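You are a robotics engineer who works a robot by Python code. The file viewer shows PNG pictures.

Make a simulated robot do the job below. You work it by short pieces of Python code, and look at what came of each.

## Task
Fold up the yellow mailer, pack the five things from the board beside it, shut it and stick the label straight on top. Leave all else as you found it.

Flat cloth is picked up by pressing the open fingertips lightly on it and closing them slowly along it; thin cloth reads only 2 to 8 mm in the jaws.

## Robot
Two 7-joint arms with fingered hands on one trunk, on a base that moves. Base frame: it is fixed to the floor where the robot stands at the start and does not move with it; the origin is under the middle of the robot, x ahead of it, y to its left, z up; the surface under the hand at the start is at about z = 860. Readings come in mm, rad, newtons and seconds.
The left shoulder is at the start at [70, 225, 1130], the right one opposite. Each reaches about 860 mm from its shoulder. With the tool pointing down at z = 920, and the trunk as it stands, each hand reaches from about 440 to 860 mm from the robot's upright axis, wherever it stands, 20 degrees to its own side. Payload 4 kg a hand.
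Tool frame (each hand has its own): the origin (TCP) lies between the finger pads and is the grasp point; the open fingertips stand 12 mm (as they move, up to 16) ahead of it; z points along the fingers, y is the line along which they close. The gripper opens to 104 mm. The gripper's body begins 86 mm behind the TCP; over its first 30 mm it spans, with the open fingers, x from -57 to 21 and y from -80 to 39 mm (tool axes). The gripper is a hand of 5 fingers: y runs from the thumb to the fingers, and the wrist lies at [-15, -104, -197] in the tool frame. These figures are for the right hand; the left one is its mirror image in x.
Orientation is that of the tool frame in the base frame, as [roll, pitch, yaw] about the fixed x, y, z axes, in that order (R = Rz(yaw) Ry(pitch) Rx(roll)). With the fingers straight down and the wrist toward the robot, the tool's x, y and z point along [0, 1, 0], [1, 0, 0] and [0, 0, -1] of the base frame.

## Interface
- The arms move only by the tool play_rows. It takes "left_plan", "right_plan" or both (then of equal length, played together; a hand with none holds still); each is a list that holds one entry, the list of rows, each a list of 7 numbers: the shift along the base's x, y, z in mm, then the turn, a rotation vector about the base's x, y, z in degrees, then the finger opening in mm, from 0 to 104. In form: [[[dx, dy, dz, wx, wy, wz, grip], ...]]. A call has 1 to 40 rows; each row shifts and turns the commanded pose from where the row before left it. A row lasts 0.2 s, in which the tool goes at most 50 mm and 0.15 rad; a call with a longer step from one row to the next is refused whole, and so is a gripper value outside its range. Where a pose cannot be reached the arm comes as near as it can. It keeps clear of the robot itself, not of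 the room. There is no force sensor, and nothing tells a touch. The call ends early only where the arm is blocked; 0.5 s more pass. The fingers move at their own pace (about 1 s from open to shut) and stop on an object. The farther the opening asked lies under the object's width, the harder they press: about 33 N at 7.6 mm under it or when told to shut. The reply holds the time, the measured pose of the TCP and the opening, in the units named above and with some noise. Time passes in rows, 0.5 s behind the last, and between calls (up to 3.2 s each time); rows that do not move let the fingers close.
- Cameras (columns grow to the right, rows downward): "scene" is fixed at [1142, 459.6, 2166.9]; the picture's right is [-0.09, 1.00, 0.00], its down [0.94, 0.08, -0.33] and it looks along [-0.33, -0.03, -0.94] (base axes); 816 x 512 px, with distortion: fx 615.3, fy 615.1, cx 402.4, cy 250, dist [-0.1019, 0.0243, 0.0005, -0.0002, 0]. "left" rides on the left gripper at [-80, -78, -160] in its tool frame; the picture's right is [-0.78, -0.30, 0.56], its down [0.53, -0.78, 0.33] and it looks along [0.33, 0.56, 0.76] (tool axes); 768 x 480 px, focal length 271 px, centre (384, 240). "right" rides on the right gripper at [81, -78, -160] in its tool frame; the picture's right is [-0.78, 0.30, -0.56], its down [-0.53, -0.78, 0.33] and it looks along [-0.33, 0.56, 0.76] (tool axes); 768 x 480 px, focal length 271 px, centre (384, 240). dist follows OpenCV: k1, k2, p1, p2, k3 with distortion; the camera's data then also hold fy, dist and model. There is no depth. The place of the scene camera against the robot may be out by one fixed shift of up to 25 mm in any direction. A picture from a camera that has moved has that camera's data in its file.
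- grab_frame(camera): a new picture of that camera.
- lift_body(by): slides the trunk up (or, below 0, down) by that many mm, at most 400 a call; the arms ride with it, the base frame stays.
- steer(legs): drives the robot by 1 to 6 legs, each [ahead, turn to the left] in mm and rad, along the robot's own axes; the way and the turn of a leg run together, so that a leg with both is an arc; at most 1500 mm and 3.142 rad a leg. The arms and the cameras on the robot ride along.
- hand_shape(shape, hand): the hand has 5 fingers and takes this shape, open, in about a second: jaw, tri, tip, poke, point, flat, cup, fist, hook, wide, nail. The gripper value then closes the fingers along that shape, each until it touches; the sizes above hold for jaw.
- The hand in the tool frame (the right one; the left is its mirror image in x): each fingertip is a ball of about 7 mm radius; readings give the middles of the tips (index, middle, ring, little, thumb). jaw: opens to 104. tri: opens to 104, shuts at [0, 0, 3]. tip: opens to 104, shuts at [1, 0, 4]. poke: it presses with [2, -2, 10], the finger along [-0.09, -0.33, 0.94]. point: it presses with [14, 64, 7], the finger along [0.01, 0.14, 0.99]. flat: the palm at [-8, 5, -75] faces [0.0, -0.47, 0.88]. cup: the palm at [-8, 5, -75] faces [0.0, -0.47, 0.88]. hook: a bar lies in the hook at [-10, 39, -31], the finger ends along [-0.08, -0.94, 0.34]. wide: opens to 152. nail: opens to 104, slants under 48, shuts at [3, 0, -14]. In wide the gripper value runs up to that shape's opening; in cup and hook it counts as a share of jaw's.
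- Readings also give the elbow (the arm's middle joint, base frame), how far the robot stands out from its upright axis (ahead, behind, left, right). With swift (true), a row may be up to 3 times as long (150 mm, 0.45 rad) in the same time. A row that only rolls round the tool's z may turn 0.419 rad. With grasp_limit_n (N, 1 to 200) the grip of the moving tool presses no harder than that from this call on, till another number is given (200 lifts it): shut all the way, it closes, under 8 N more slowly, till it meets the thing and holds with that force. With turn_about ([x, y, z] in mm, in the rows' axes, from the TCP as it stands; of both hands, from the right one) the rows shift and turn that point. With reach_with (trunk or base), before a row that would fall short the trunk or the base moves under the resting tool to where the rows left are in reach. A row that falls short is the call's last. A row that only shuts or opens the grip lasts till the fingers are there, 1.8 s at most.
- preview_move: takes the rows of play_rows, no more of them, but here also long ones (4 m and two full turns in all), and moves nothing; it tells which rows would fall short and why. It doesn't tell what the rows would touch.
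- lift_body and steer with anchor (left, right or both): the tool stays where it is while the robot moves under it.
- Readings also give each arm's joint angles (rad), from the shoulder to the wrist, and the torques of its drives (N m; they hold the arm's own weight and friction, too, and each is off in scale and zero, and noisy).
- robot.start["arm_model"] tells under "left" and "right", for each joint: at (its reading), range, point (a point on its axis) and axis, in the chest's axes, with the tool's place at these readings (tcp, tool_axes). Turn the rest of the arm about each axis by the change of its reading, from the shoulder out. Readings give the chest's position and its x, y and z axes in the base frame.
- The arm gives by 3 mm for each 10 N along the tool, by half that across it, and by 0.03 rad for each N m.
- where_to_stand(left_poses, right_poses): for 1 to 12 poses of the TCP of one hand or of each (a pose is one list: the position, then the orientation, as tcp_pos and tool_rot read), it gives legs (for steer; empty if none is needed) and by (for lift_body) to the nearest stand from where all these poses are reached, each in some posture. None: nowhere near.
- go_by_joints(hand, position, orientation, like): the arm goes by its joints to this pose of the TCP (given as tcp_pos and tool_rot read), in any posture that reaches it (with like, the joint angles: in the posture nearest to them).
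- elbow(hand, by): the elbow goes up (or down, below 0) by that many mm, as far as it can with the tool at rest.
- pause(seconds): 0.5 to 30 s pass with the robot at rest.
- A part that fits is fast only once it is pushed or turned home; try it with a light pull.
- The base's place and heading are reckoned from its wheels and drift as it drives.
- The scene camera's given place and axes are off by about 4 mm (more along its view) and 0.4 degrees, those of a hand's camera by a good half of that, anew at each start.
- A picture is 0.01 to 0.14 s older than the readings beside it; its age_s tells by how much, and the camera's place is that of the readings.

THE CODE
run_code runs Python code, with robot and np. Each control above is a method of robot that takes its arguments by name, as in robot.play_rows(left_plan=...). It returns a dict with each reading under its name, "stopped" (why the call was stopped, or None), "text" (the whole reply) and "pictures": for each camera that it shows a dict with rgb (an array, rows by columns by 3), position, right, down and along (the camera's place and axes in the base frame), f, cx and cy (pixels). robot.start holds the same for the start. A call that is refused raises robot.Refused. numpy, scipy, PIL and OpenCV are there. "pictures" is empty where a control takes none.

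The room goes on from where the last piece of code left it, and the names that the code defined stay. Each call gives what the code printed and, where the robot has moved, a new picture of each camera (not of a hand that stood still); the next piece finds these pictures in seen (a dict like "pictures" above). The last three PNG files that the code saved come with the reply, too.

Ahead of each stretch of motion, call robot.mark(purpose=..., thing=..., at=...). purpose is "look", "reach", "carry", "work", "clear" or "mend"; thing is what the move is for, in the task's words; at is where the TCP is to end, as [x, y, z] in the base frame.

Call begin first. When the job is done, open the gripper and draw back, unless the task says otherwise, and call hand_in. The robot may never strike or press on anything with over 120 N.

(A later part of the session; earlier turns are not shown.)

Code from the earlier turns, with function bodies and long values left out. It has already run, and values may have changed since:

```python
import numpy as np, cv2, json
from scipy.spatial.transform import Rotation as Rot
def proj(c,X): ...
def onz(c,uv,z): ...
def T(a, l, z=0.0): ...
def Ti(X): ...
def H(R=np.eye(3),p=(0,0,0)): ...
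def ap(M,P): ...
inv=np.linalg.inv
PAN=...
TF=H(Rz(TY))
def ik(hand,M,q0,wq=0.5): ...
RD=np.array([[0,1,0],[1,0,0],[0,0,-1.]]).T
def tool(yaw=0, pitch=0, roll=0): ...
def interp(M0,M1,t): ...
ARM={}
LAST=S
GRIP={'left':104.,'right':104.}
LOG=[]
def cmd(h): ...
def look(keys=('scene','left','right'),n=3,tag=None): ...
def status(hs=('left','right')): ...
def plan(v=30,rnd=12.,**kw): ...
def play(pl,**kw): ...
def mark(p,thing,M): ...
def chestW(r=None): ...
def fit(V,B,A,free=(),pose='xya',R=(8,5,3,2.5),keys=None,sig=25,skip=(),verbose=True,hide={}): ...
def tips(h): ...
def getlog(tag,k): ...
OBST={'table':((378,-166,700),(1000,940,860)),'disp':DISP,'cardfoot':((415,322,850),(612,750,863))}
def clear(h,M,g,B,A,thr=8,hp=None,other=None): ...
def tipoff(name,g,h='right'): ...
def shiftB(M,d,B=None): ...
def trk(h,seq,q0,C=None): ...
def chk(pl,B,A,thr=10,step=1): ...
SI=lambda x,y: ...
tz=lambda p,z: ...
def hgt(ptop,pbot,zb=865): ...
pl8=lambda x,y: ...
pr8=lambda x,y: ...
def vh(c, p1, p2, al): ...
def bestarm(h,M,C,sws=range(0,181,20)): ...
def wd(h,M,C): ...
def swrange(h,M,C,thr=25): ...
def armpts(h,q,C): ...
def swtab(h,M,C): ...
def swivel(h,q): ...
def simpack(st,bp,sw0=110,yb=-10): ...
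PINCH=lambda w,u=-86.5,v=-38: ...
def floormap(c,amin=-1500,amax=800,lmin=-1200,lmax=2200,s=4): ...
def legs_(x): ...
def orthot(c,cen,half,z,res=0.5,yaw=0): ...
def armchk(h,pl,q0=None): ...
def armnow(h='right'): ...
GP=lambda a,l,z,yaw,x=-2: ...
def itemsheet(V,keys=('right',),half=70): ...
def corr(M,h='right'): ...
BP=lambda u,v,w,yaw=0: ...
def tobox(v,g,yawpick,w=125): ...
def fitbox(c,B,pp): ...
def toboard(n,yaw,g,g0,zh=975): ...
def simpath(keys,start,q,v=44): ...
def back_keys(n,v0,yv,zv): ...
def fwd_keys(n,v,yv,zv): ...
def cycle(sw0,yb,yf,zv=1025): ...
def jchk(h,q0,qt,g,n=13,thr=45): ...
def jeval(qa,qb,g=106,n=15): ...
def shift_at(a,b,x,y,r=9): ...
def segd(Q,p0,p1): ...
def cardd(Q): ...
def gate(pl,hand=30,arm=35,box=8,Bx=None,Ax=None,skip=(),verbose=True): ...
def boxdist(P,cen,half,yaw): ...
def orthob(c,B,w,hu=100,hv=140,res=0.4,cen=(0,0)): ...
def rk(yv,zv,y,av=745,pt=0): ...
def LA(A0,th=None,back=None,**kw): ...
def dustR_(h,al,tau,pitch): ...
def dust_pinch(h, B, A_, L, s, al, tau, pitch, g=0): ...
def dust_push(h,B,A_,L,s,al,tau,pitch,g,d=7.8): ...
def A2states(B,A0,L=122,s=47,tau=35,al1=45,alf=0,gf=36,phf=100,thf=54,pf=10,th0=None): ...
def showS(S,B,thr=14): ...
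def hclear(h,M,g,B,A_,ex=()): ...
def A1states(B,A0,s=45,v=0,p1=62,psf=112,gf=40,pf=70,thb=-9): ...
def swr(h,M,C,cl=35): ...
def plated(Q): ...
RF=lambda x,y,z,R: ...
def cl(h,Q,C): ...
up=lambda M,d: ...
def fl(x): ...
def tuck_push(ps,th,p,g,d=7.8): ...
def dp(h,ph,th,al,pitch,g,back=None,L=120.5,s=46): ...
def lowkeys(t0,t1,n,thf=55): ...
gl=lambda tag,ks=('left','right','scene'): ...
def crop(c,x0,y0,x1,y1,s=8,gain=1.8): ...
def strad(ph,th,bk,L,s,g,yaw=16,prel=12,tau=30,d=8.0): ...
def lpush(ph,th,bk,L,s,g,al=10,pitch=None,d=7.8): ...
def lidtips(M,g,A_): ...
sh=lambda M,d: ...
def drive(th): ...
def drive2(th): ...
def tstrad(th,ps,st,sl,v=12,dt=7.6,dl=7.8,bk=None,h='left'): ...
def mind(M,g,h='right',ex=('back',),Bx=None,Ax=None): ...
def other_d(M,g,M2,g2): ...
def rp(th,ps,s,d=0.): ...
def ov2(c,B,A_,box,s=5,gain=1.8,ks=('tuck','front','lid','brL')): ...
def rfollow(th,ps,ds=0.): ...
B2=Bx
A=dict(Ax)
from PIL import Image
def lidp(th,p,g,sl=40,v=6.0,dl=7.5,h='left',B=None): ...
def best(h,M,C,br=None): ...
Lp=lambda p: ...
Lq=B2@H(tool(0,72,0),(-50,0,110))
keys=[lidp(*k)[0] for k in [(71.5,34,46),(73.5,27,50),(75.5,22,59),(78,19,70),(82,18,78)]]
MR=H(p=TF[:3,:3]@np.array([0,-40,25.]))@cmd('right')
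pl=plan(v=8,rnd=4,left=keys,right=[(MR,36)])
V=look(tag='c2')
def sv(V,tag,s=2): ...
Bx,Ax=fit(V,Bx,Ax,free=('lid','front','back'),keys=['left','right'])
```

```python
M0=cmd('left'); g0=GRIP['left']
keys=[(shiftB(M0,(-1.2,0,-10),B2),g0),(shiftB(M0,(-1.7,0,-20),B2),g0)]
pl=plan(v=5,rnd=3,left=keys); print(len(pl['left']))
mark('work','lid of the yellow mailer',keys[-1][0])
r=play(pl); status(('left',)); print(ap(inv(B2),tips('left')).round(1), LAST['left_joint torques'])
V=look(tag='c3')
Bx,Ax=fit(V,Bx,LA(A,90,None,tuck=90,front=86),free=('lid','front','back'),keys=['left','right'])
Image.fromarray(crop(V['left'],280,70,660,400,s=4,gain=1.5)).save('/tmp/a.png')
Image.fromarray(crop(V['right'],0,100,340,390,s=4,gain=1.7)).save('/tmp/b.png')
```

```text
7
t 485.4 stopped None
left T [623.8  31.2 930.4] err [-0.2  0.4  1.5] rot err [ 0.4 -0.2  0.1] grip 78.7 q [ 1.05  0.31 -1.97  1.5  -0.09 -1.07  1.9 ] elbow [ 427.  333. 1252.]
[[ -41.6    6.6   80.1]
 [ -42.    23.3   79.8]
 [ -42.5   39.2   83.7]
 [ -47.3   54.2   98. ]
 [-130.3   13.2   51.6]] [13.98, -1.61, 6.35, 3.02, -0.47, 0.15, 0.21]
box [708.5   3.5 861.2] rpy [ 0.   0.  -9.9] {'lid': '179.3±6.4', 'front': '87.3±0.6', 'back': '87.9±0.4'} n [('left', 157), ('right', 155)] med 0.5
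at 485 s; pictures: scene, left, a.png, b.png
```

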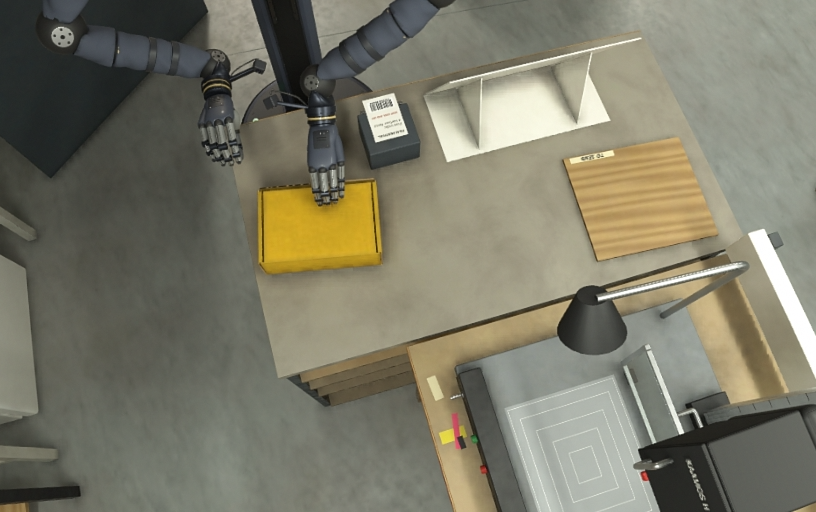

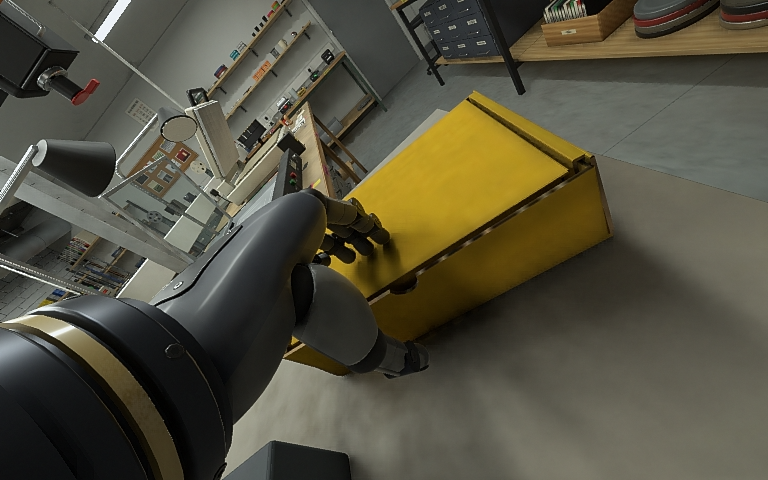

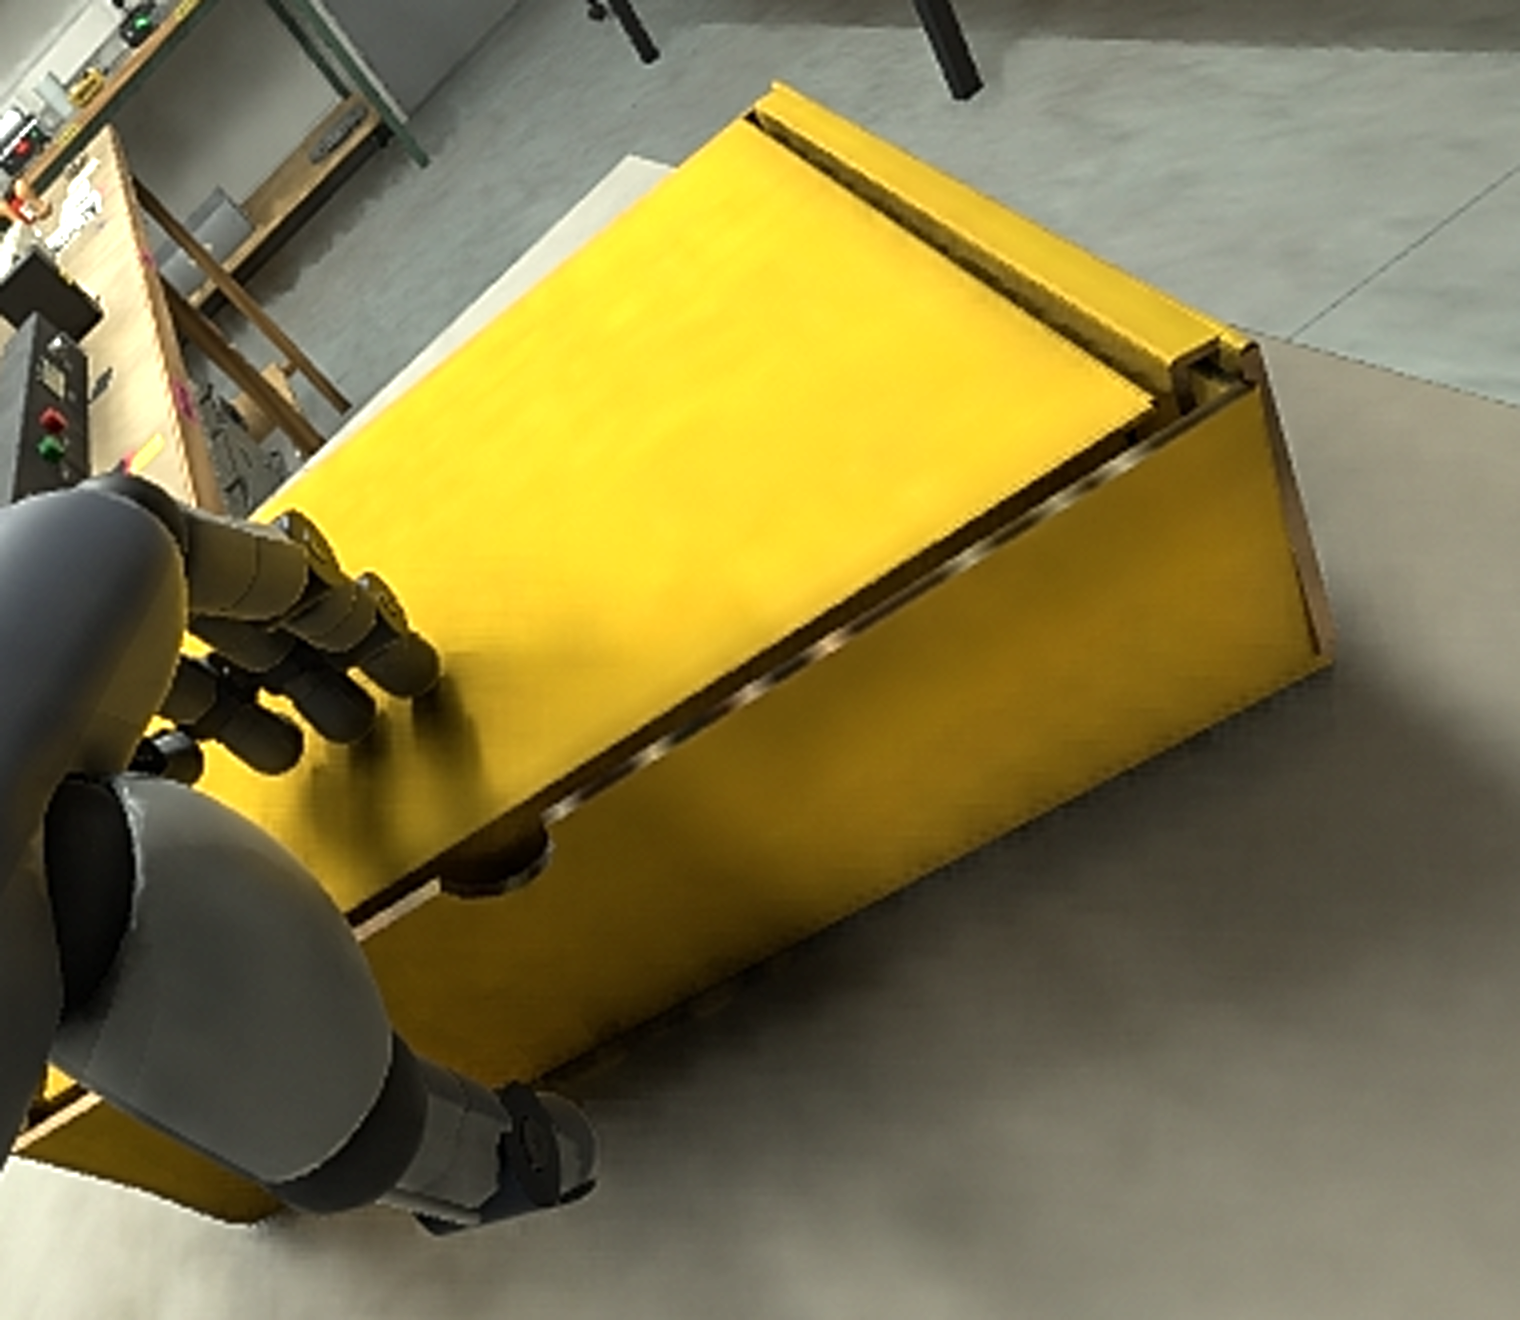

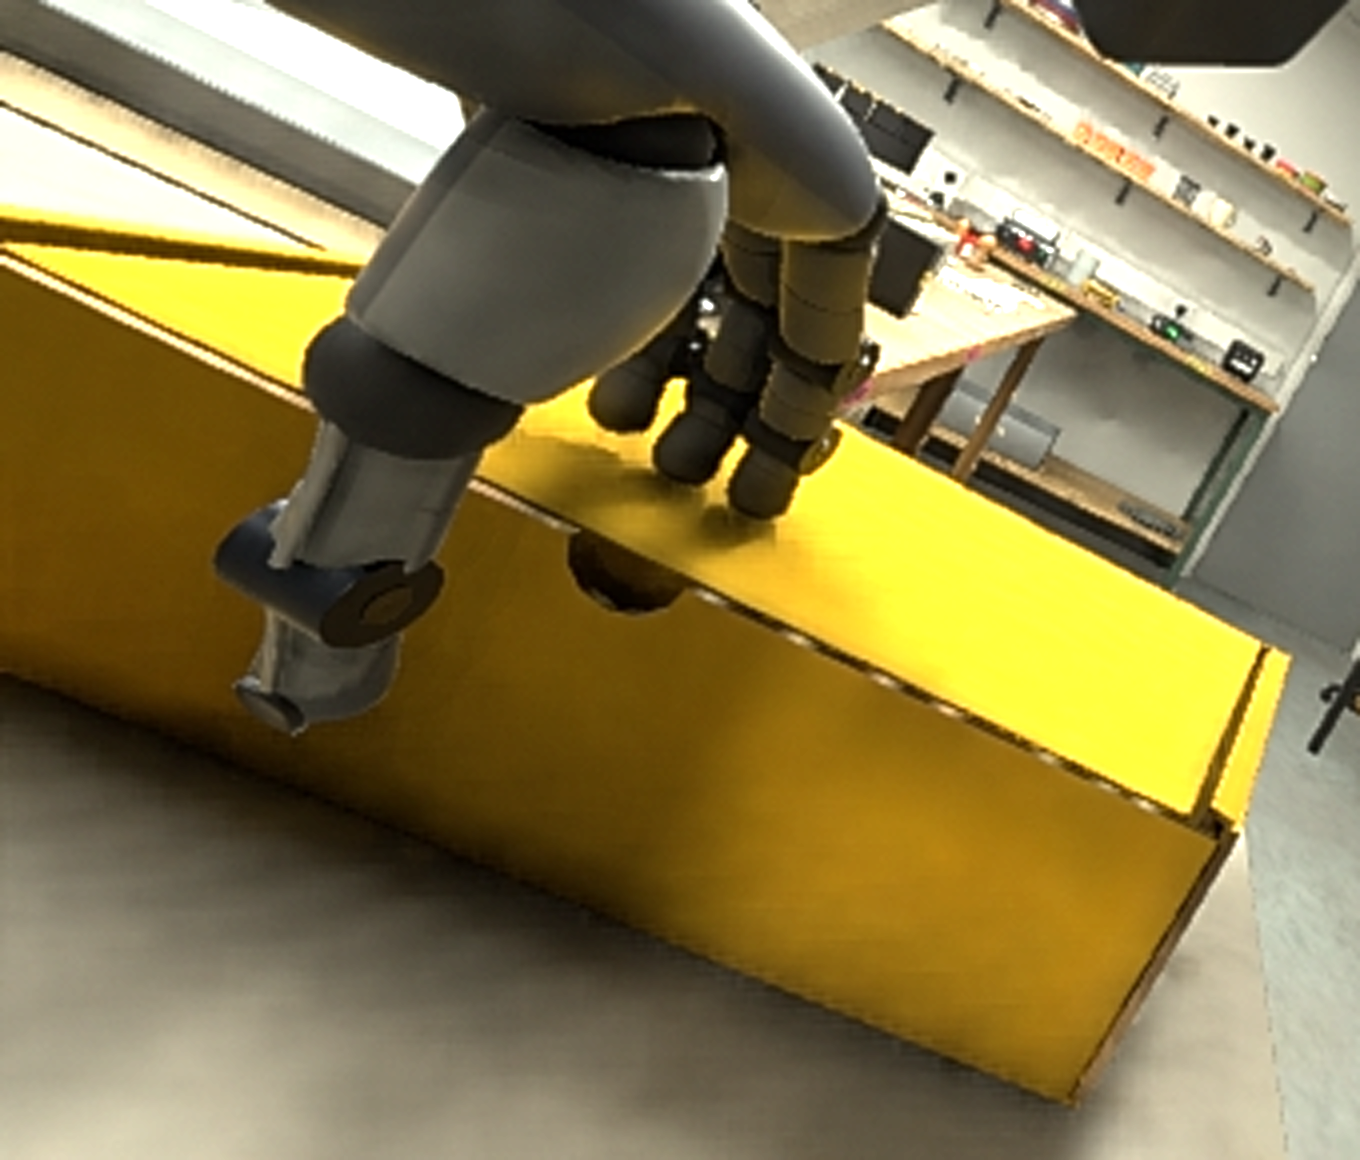

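```python
Image.fromarray(np.hstack([crop(V['left'],560,130,640,250,s=10,gain=1.9),crop(V['right'],250,270,330,390,s=10,gain=1.9)])).save('/tmp/a.png')
V1=gl('c1')
Image.fromarray(np.hstack([crop(V1['left'],620,205,720,345,s=8,gain=2.2),crop(V1['right'],290,255,390,395,s=8,gain=2.2)])).save('/tmp/b.png')
print(PAN['front'],PAN['feR'],PAN['outR'])
```

```text
[(-84.7, -126.2), (-159.2, -126.2), (-159.2, 126.2), (-84.7, 126.2)] [(-87.5, -126.2), (-156.5, -126.2), (-153, -183), (-141, -206.5), (-89, -206.5)] [(-86, -128.7), (-86, -202.8), (86, -202.8), (86, -128.7)]
at 485 s; pictures: a.png, b.png
```

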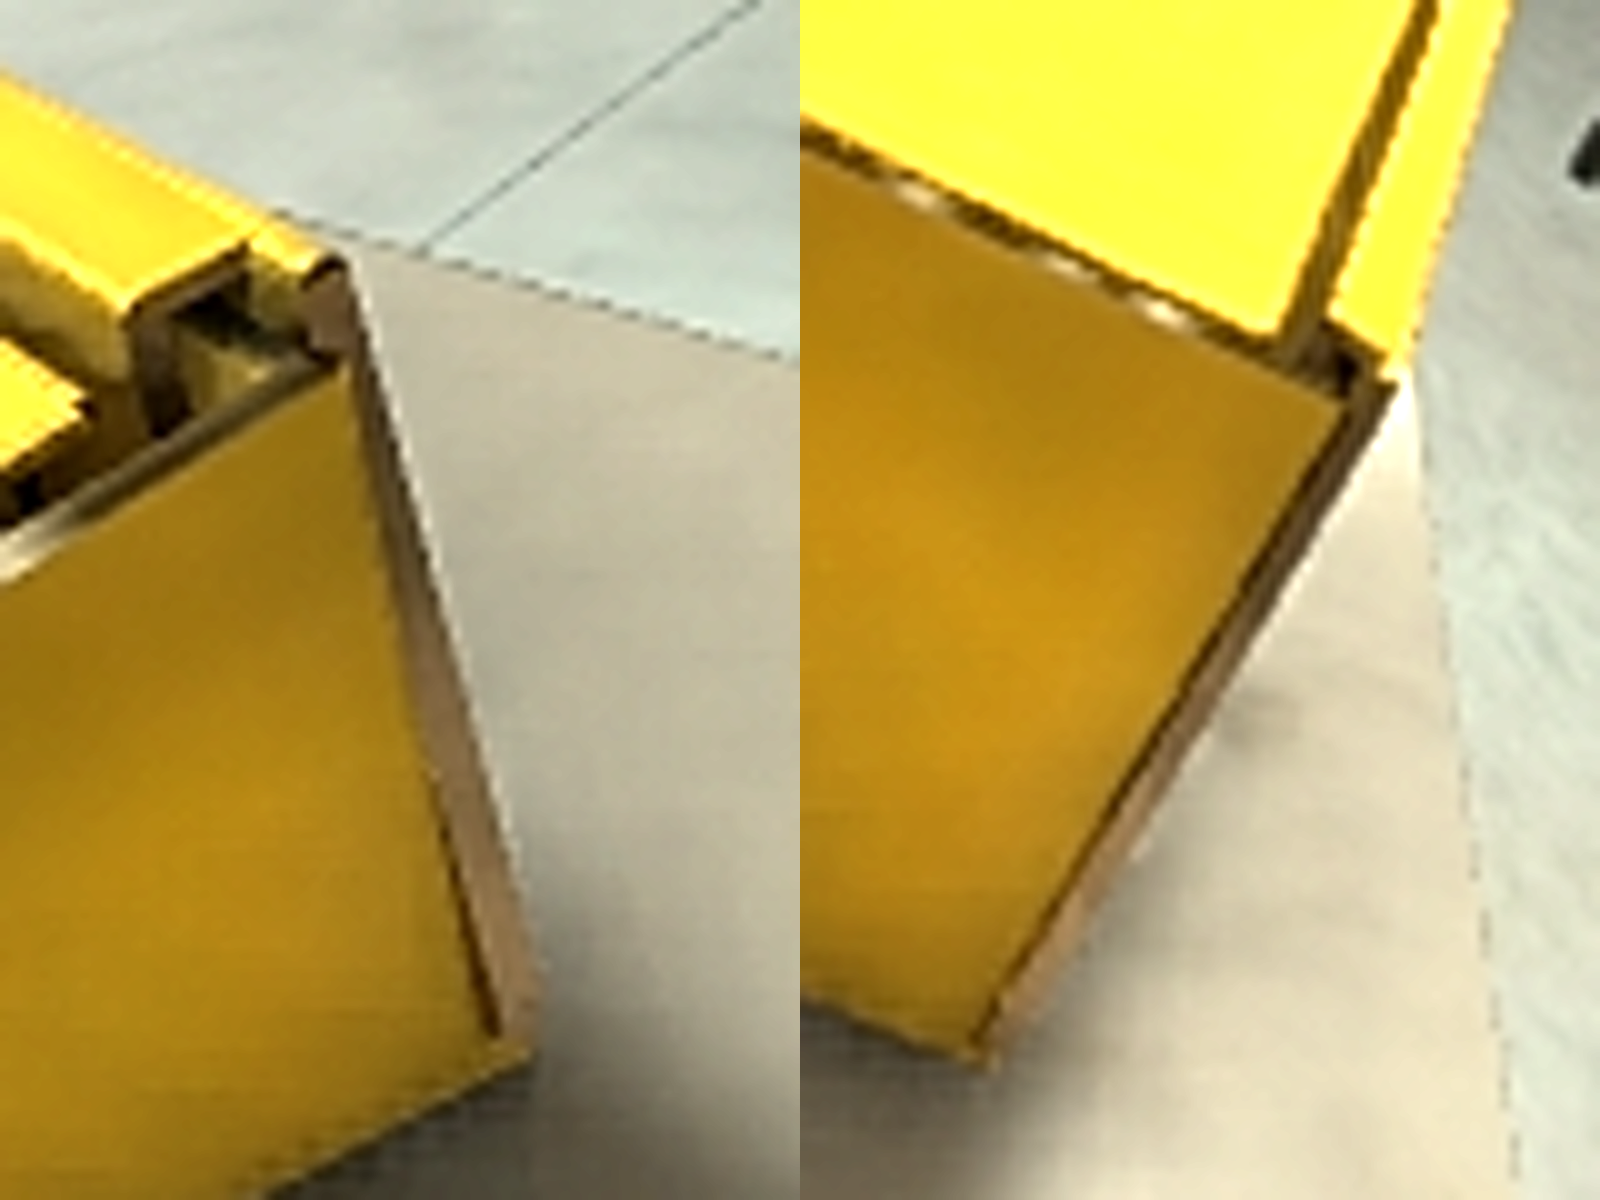

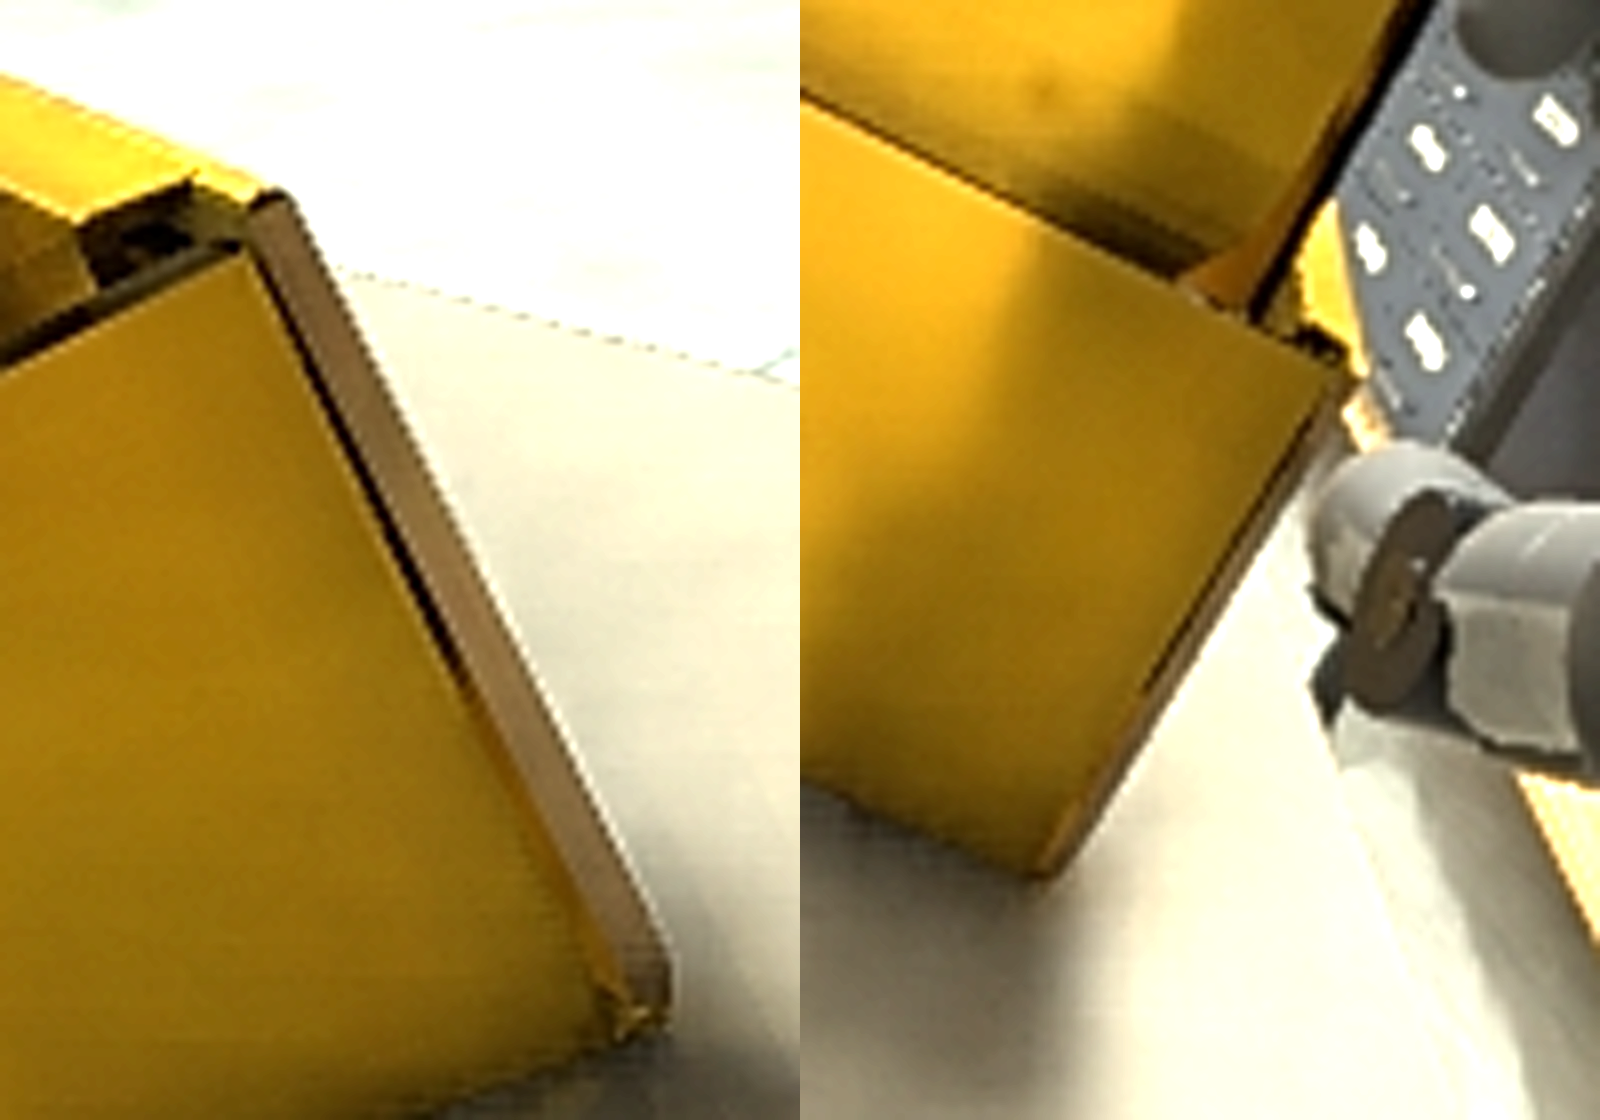

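```python
C=chestW()
print('   pick85',best('left',Lp(85),C,-1)); print('   pick75',best('left',Lp(75),C,-1)); print('   place',best('left',Lq,C,-1))
for yw,p in ((40,10),(40,30),(30,40),(60,30)):
    print('   R pin',yw,p,best('right',B2@H(tool(yw,p,0),(40,0,86)),C,1))
M0=cmd('left'); g0=GRIP['left']
keys=[(shiftB(M0,(0,0,14),B2),g0),(shiftB(M0,(-22,8,42),B2),g0)]
pl=plan(v=14,rnd=8,left=keys); print(len(pl['left']))
chk(pl,B2,LA(A,90,None,tuck=90),thr=25)
mark('clear','lid of the yellow mailer',keys[-1][0])
r=play(pl); status(('left',))
V=look(tag='c4')
Image.fromarray(crop(V['right'],0,100,340,390,s=4,gain=1.7)).save('/tmp/b.png')
```

```text
pick85 mg0.36 sw30(0..70) q[-0.1  0.3 -0.9  1.  -2.3 -1.7  2.6]
   pick75 mg0.49 sw30(-10..80) q[-0.2  0.4 -0.9  1.2 -2.1 -1.5  2.5]
   place mg0.50 sw60(0..120) q[ 0.5  0.1 -1.5  0.8 -1.6 -1.3  2.5]
   R pin 40 10 mg0.51 sw100(0..120) q[ 1.2  0.2 -1.9  0.9 -2.4  0.3 -2.3]
   R pin 40 30 mg0.60 sw100(-20..120) q[ 1.1  0.3 -1.9  1.   2.3  0.4 -0.8]
   R pin 30 40 mg0.67 sw80(-20..120) q[ 0.8  0.3 -1.6  1.   2.1  0.6 -0.9]
   R pin 60 30 mg0.66 sw90(-20..120) q[ 1.   0.3 -1.6  0.7  0.1  0.4  1. ]
6
0  | l [-87.  12.  72.] lid:miT0
1  | l [-89.  13.  82.] lid:miT10
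2  | l [-94.  15.  90.] lid:miT18
3  | l [-100.   17.   98.] 
4  | l [-106.   19.  106.] 
5  | l [-109.   20.  110.] 
t 487.0 stopped None
left T [604.1  44.7 971.5] err [-0.3  2.   0.6] rot err [0.2 0.1 0.1] grip 78.7 q [ 1.1   0.4  -1.96  1.7  -0.05 -1.17  1.86] elbow [ 428.  360. 1271.]
at 487 s; pictures: scene, left, b.png
```

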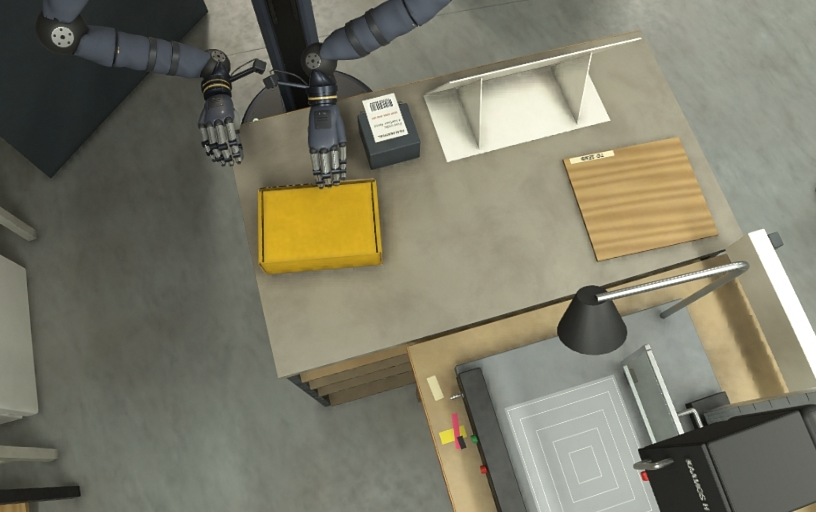

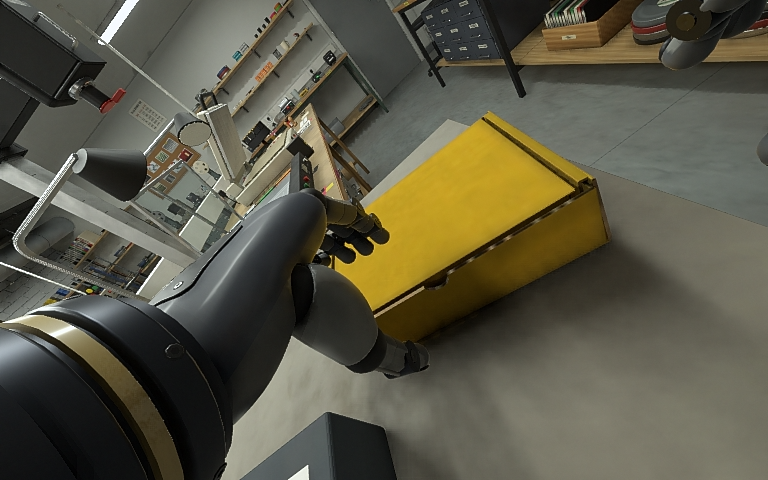

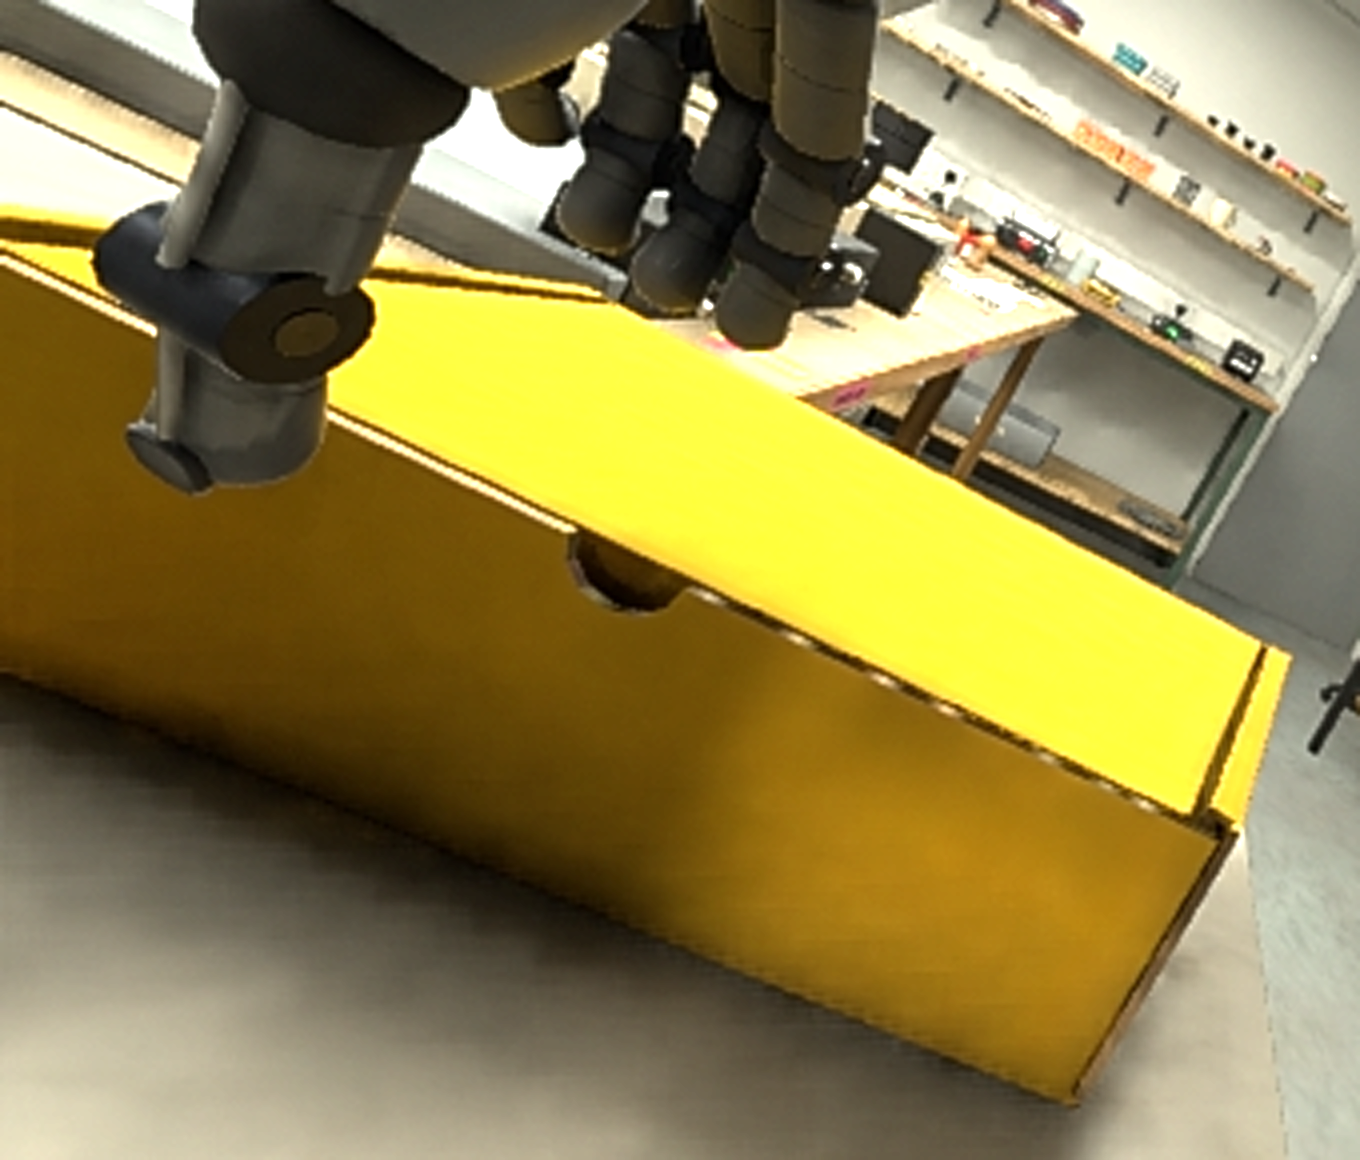

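```python
P=T(447,205,930); cand=[]
for i,(tag,k,c,O) in enumerate(LOG):
    if k=='scene': continue
    pos=ap(O,c['position']); d=P-pos; al=O[:3,:3]@np.array(c['along']); rt=O[:3,:3]@np.array(c['right']); dn=O[:3,:3]@np.array(c['down'])
    z=d@al
    if z<20: continue
    u=384+271*(d@rt)/z; v=240+271*(d@dn)/z
    if 30<u<738 and 30<v<450: cand.append((round(np.linalg.norm(d)),i,tag,k,Ti(pos).round().tolist(),round(u),round(v)))
for x in sorted(cand)[:40]: print(x)
```

```text
(348, 229, 'liftL1', 'left', [197.0, -38.0, 932.0], 233, 399)
(362, 37, 'b166', 'left', [337.0, -70.0, 1138.0], 281, 310)
(398, 2, 'S1', 'right', [410.0, -41.0, 1242.0], 123, 115)
(412, 214, 'S3', 'left', [425.0, -152.0, 1133.0], 410, 63)
(422, 223, 'earL2', 'left', [308.0, -181.0, 1030.0], 227, 303)
(423, 43, 'b100', 'left', [379.0, -78.0, 1236.0], 333, 350)
(423, 46, 'b76', 'left', [379.0, -78.0, 1236.0], 333, 350)
(432, 251, 'pinchR', 'left', [209.0, -72.0, 1160.0], 293, 318)
(432, 254, 'turn3', 'left', [209.0, -72.0, 1160.0], 293, 318)
(432, 257, 'preS4', 'left', [209.0, -72.0, 1160.0], 293, 318)
(446, 226, 'wedgeL', 'left', [97.0, -16.0, 764.0], 285, 290)
(452, 208, 'turn2', 'left', [576.0, -207.0, 1066.0], 239, 154)
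(467, 4, 'air', 'left', [146.0, -1.0, 1222.0], 422, 119)
(468, 1, 'S1', 'left', [141.0, 4.0, 1222.0], 425, 116)
(476, 211, 'preS3', 'left', [568.0, -209.0, 1132.0], 282, 174)
(494, 217, 'earL0', 'left', [384.0, -272.0, 1039.0], 300, 180)
(509, 85, 'fe170', 'right', [540.0, -292.0, 984.0], 321, 151)
(509, 88, None, 'right', [540.0, -292.0, 984.0], 321, 151)
(519, 82, 'fe145', 'right', [556.0, -298.0, 1001.0], 291, 137)
(525, 311, 'S5', 'left', [396.0, 248.0, 1451.0], 592, 377)
(525, 313, 'S5b', 'left', [396.0, 248.0, 1451.0], 592, 377)
(535, 181, 'roll6', 'right', [694.0, -261.0, 1018.0], 282, 39)
(539, 178, 'roll5', 'right', [696.0, -264.0, 1019.0], 267, 64)
(540, 157, 'roll3', 'right', [679.0, -274.0, 1023.0], 243, 82)
(550, 154, 'roll2', 'right', [682.0, -288.0, 994.0], 226, 115)
(556, 205, 'turn1', 'left', [780.0, -220.0, 1064.0], 87, 440)
(559, 160, 'roll4', 'right', [684.0, -296.0, 1003.0], 231, 109)
(559, 163, 'frontpinch', 'right', [686.0, -295.0, 1003.0], 230, 108)
(559, 166, 'frontpinch2', 'right', [686.0, -295.0, 1003.0], 230, 108)
(559, 169, 'ctx_new', 'right', [686.0, -295.0, 1003.0], 230, 108)
(559, 172, 'ctx_new2', 'right', [686.0, -295.0, 1003.0], 230, 108)
(567, 175, 'front90', 'right', [686.0, -304.0, 1002.0], 234, 109)
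(582, 97, 'out125', 'right', [622.0, -347.0, 980.0], 246, 88)
(583, 38, 'b166', 'right', [457.0, -374.0, 862.0], 93, 273)
(583, 41, 'bflat', 'right', [457.0, -374.0, 864.0], 97, 274)
(607, 151, 'roll1b', 'right', [689.0, -350.0, 969.0], 202, 171)
(610, 142, 'roll1', 'right', [626.0, -377.0, 967.0], 197, 166)
(620, 94, 'out90', 'right', [618.0, -389.0, 874.0], 179, 195)
(631, 145, 'settle', 'right', [626.0, -398.0, 969.0], 202, 169)
(653, 148, 'floor2', 'right', [695.0, -399.0, 953.0], 215, 167)
at 487 s; pictures: none, as the robot has not moved
```

```python
def zc(tag,k,P,r=45,s=8,gain=1.2):
    c=getlog(tag,k); u,v=proj(c,P); u=int(u);v=int(v); return crop(c,max(u-r,0),max(v-r,0),max(u-r,0)+2*r,max(v-r,0)+2*r,s=s,gain=gain)
P=T(480,205,915)
ims=[zc(t,k,P,r=60,s=5) for t,k in [('liftL1','left'),('b166','left'),('S1','right'),('earL2','left'),('pinchR','left'),('turn2','left')]]
Image.fromarray(np.vstack([np.hstack(ims[:3]),np.hstack(ims[3:])])).save('/tmp/a.png')
Image.fromarray(zc('c4','scene',P,r=45,s=12,gain=1.0)).save('/tmp/b.png')
```

```text
at 487 s; pictures: a.png, b.png
```

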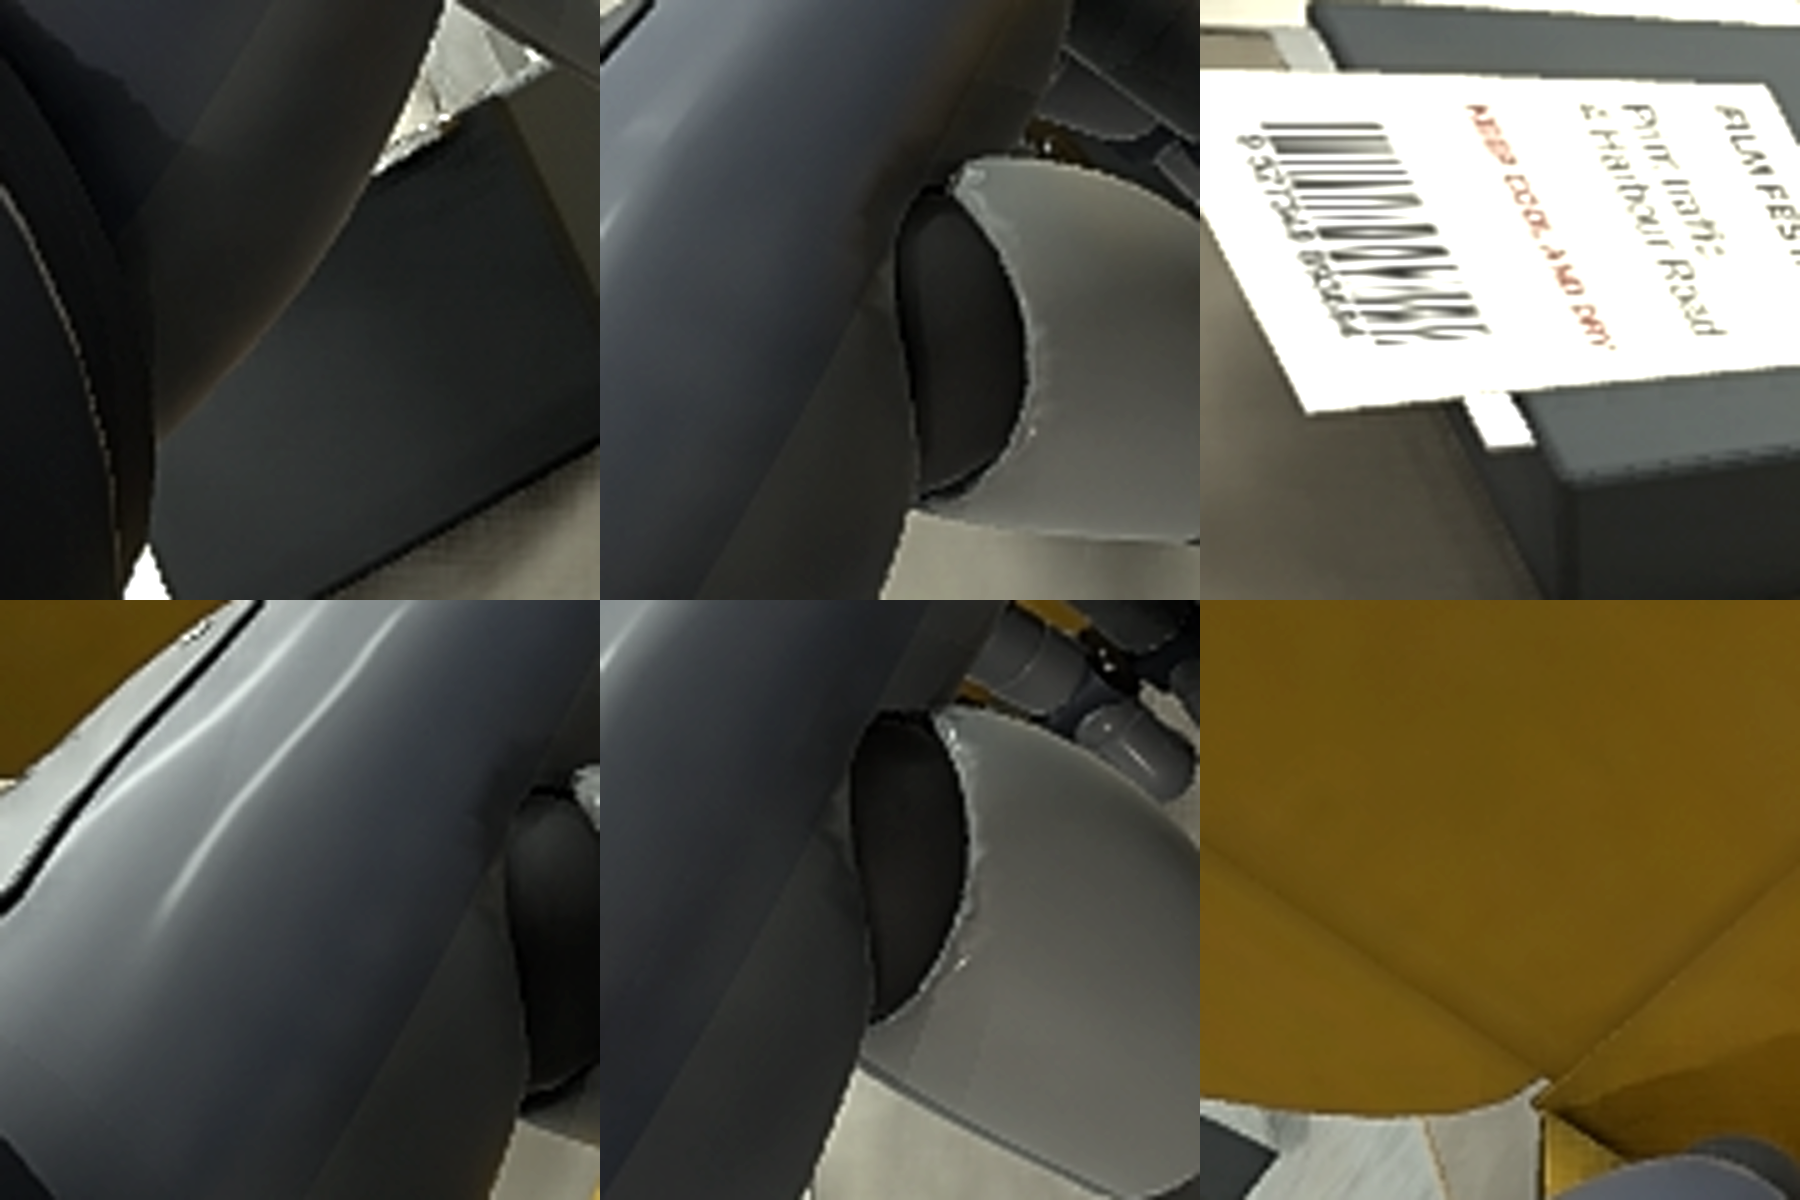

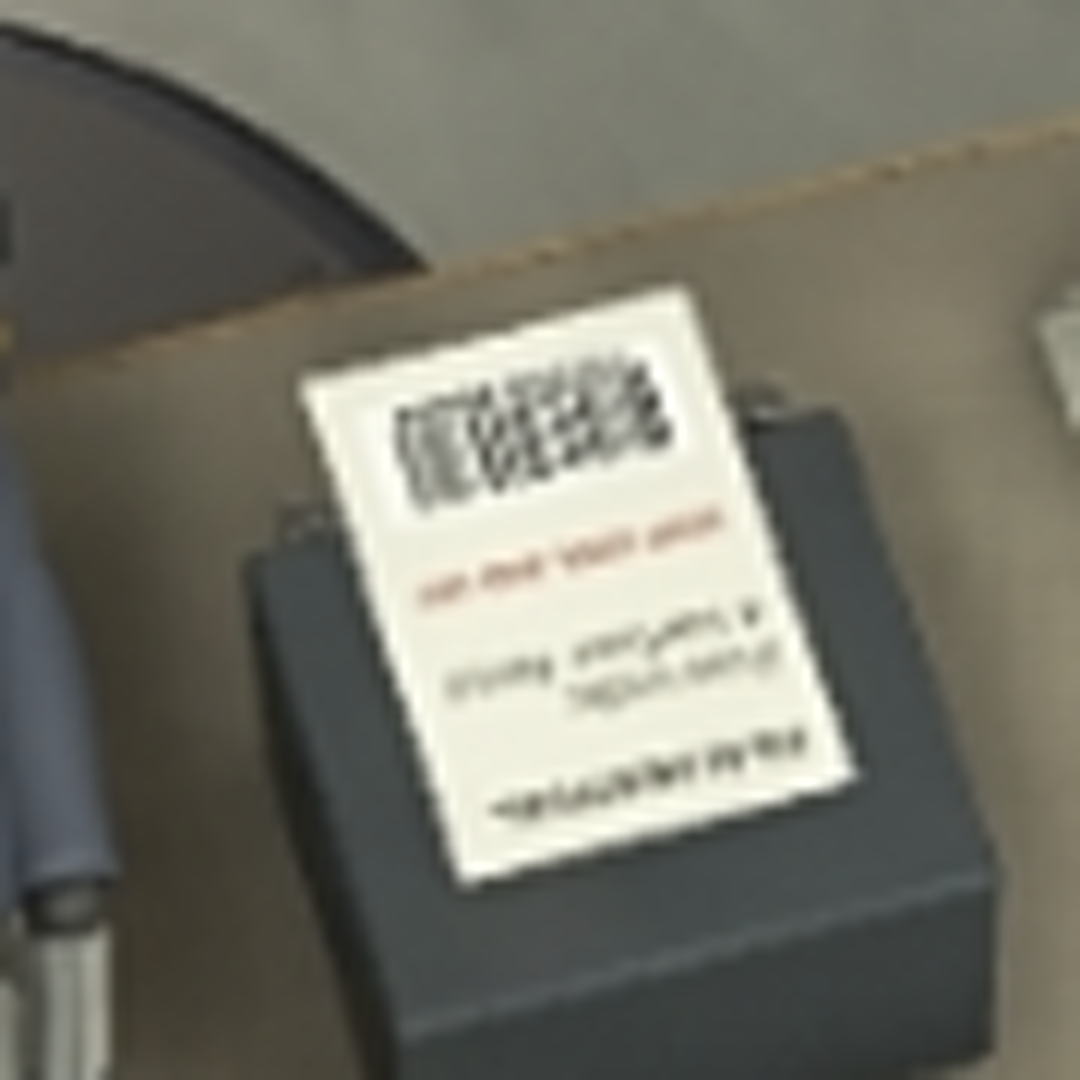

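```python
c=getlog('S1','right'); u,v=proj(c,P); u0=max(int(u)-60,0); v0=max(int(v)-60,0)
for nm,(x,y) in dict(labNR=(1305,415),barN=(1463,400),barNR=(1487,450),barFR=(1535,443),body=(1570,487),barNL=(1270,35),barFL=(1310,30)).items():
    print(nm,Ti(onz(c,(u0+(x-1200+.5)/5-.5,v0+(y+.5)/5-.5),933)).round(1))
print(OBST)
OBST['disp']=((468,143,860),(581,267,933)); OBST['label']=((439,165,932),(556,245,934))
ACL=LA(A,91,None,tuck=90,front=87.5)
def TP(a,l,z,yaw=0,p=0,r=0): return TF@H(tool(yaw,p,r),(a,l,z))
keys=[(TP(490,88,990,-6,42),60),(TP(408,160,962,-1,70),40),(TP(404,204,934,1,80),30)]
pl=plan(v=36,rnd=40,left=keys); print(len(pl['left']))
chk(pl,B2,ACL,thr=40)
Q=armchk('left',pl); print(Q.round(2)); print(gate(pl,Bx=B2,Ax=ACL))
```

```text
labNR [436.2 169.2 933. ]
barN [461.1 169.7 933. ]
barNR [461. 158. 933.]
barFR [469.4 158.5 933. ]
body [471.6 147.6 933. ]
barNL [459.2 256.8 933. ]
barFL [466.2 258.6 933. ]
{'table': ((378, -166, 700), (1000, 940, 860)), 'disp': ((455, 141, 850), (581, 267, 935)), 'cardfoot': ((415, 322, 850), (612, 750, 863))}
11
0  | l [-122.   23.  112.] 
1  | l [-146.   27.  116.] OTHER:cam22
2  | l [-175.   34.  120.] OTHER:cam5
3  | l [-204.   41.  122.] OTHER:cam4
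4  | l [-232.   51.  122.] OTHER:cam21
5  | l [-258.   63.  118.] disp:thT33
6  | l [-283.   78.  111.] disp:thT34 label:thT28
7  | l [-304.   95.  102.] label:thT19
8  | l [-320.  115.   90.] label:thT25
9  | l [-330.  132.   79.] label:miT30
10  | l [-334.  142.   73.] label:miT27
sw/card 92/130 90/137 88/148 86/156 83/161 79/167 72/182 61/203 53/206 51/201 51/199 err 0.0 q [ 0.13  0.48 -1.67  1.16 -1.72 -1.96  2.41]
[[ 1.08  0.41 -1.97  1.75 -0.14 -1.23  1.9 ]
 [ 1.03  0.44 -2.01  1.82 -0.28 -1.34  1.95]
 [ 0.97  0.46 -2.06  1.87 -0.45 -1.48  2.01]
 [ 0.9   0.46 -2.11  1.9  -0.62 -1.62  2.05]
 [ 0.83  0.46 -2.18  1.88 -0.78 -1.76  2.08]
 [ 0.76  0.45 -2.24  1.81 -0.94 -1.88  2.12]
 [ 0.64  0.46 -2.22  1.71 -1.12 -1.96  2.14]
 [ 0.47  0.5  -2.08  1.57 -1.33 -1.96  2.17]
 [ 0.31  0.51 -1.93  1.41 -1.51 -1.96  2.25]
 [ 0.2   0.5  -1.78  1.25 -1.64 -1.96  2.34]
 [ 0.13  0.48 -1.67  1.16 -1.72 -1.96  2.41]]
left arm-card 130 hand-card 94 disp 33 box (43, 'front:miT') ikerr 0.0 sw 51 q [ 0.13  0.48 -1.67  1.16 -1.72 -1.96  2.41]
True
at 487 s; pictures: scene
```

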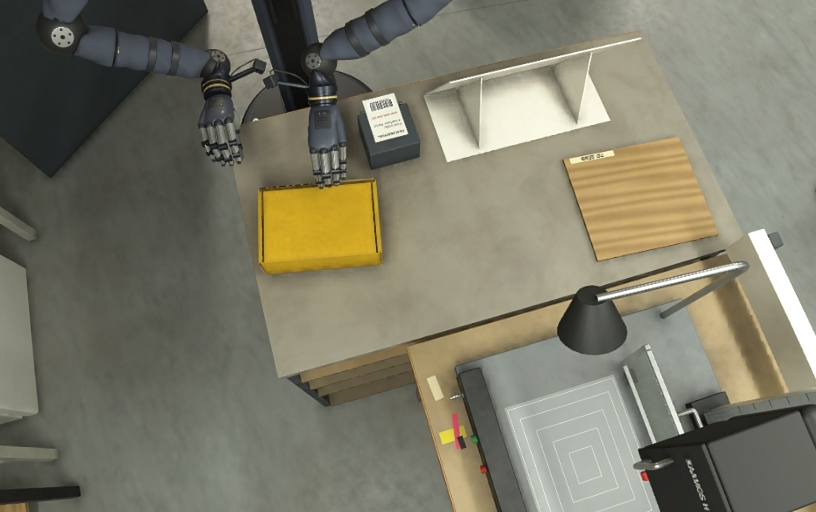

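```python
OBST['disp']=((462,141,850),(581,267,935))
keys=[(TP(500,100,995,-6,42),60),(TP(412,170,965,-1,70),40),(TP(404,204,934,1,80),30)]
pl=plan(v=36,rnd=40,left=keys)
for dz in (0,-100,-150,-200):
    C=H(p=(0,0,dz))@chestW()
    q=np.array(LAST['left_joint angles'])
    for t in np.linspace(0,1,8): q,e=ik('left',inv(H(p=(0,0,dz*t))@chestW())@cmd('left'),q)
    P_,R_=armpts('left',q,C); c0=(cardd(P_)-R_).min()
    seq=[M for M,g in pl['left']]+list(interp(keys[-1][0],Lp(80),t) for t in np.linspace(0,1,4))
    Q,E=trk('left',seq,q,C); rg=ARM['left'][3]; mg=np.minimum(Q-rg[:,0],rg[:,1]-Q)
    seq2=[interp(Lp(80),TP(450,190,1000,0,78),t) for t in np.linspace(0,1,4)]+[interp(TP(450,190,1000,0,78),Lq,t) for t in np.linspace(0,1,12)]
    Q2,E2=trk('left',seq2,Q[-1],C); mg2=np.minimum(Q2-rg[:,0],rg[:,1]-Q2)
    print(dz,'card',round(c0),'sw0',round(swivel('left',q)),'mg',mg.min(0).round(2),'sw',round(swivel('left',Q[-1])),'carry mg',mg2.min(0).round(2),'sw',round(swivel('left',Q2[-1])),'card',round(min((cardd(P_)-R_).min() for P_,R_ in (armpts('left',q,C) for q in Q2))))
```

```text
0 card 127 sw0 93 mg [1.28 0.82 0.31 0.6  1.15 0.05 0.56] sw 68 carry mg [1.34 0.5  0.9  0.81 1.16 0.12 0.54] sw 65 card 138
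-100 card 98 sw0 93 mg [1.42 0.89 0.34 0.29 1.11 0.05 0.86] sw 73 carry mg [1.48 0.7  0.79 0.57 1.18 0.12 0.86] sw 69 card 87
-150 card 87 sw0 93 mg [1.5  0.91 0.38 0.15 1.09 0.05 0.99] sw 75 carry mg [1.56 0.76 0.73 0.39 1.18 0.11 0.99] sw 71 card 62
-200 card 77 sw0 93 mg [1.52 0.93 0.45 0.05 1.08 0.05 1.11] sw 78 carry mg [1.66 0.8  0.66 0.21 1.19 0.11 1.1 ] sw 74 card 38
at 487 s; pictures: none, as the robot has not moved
```

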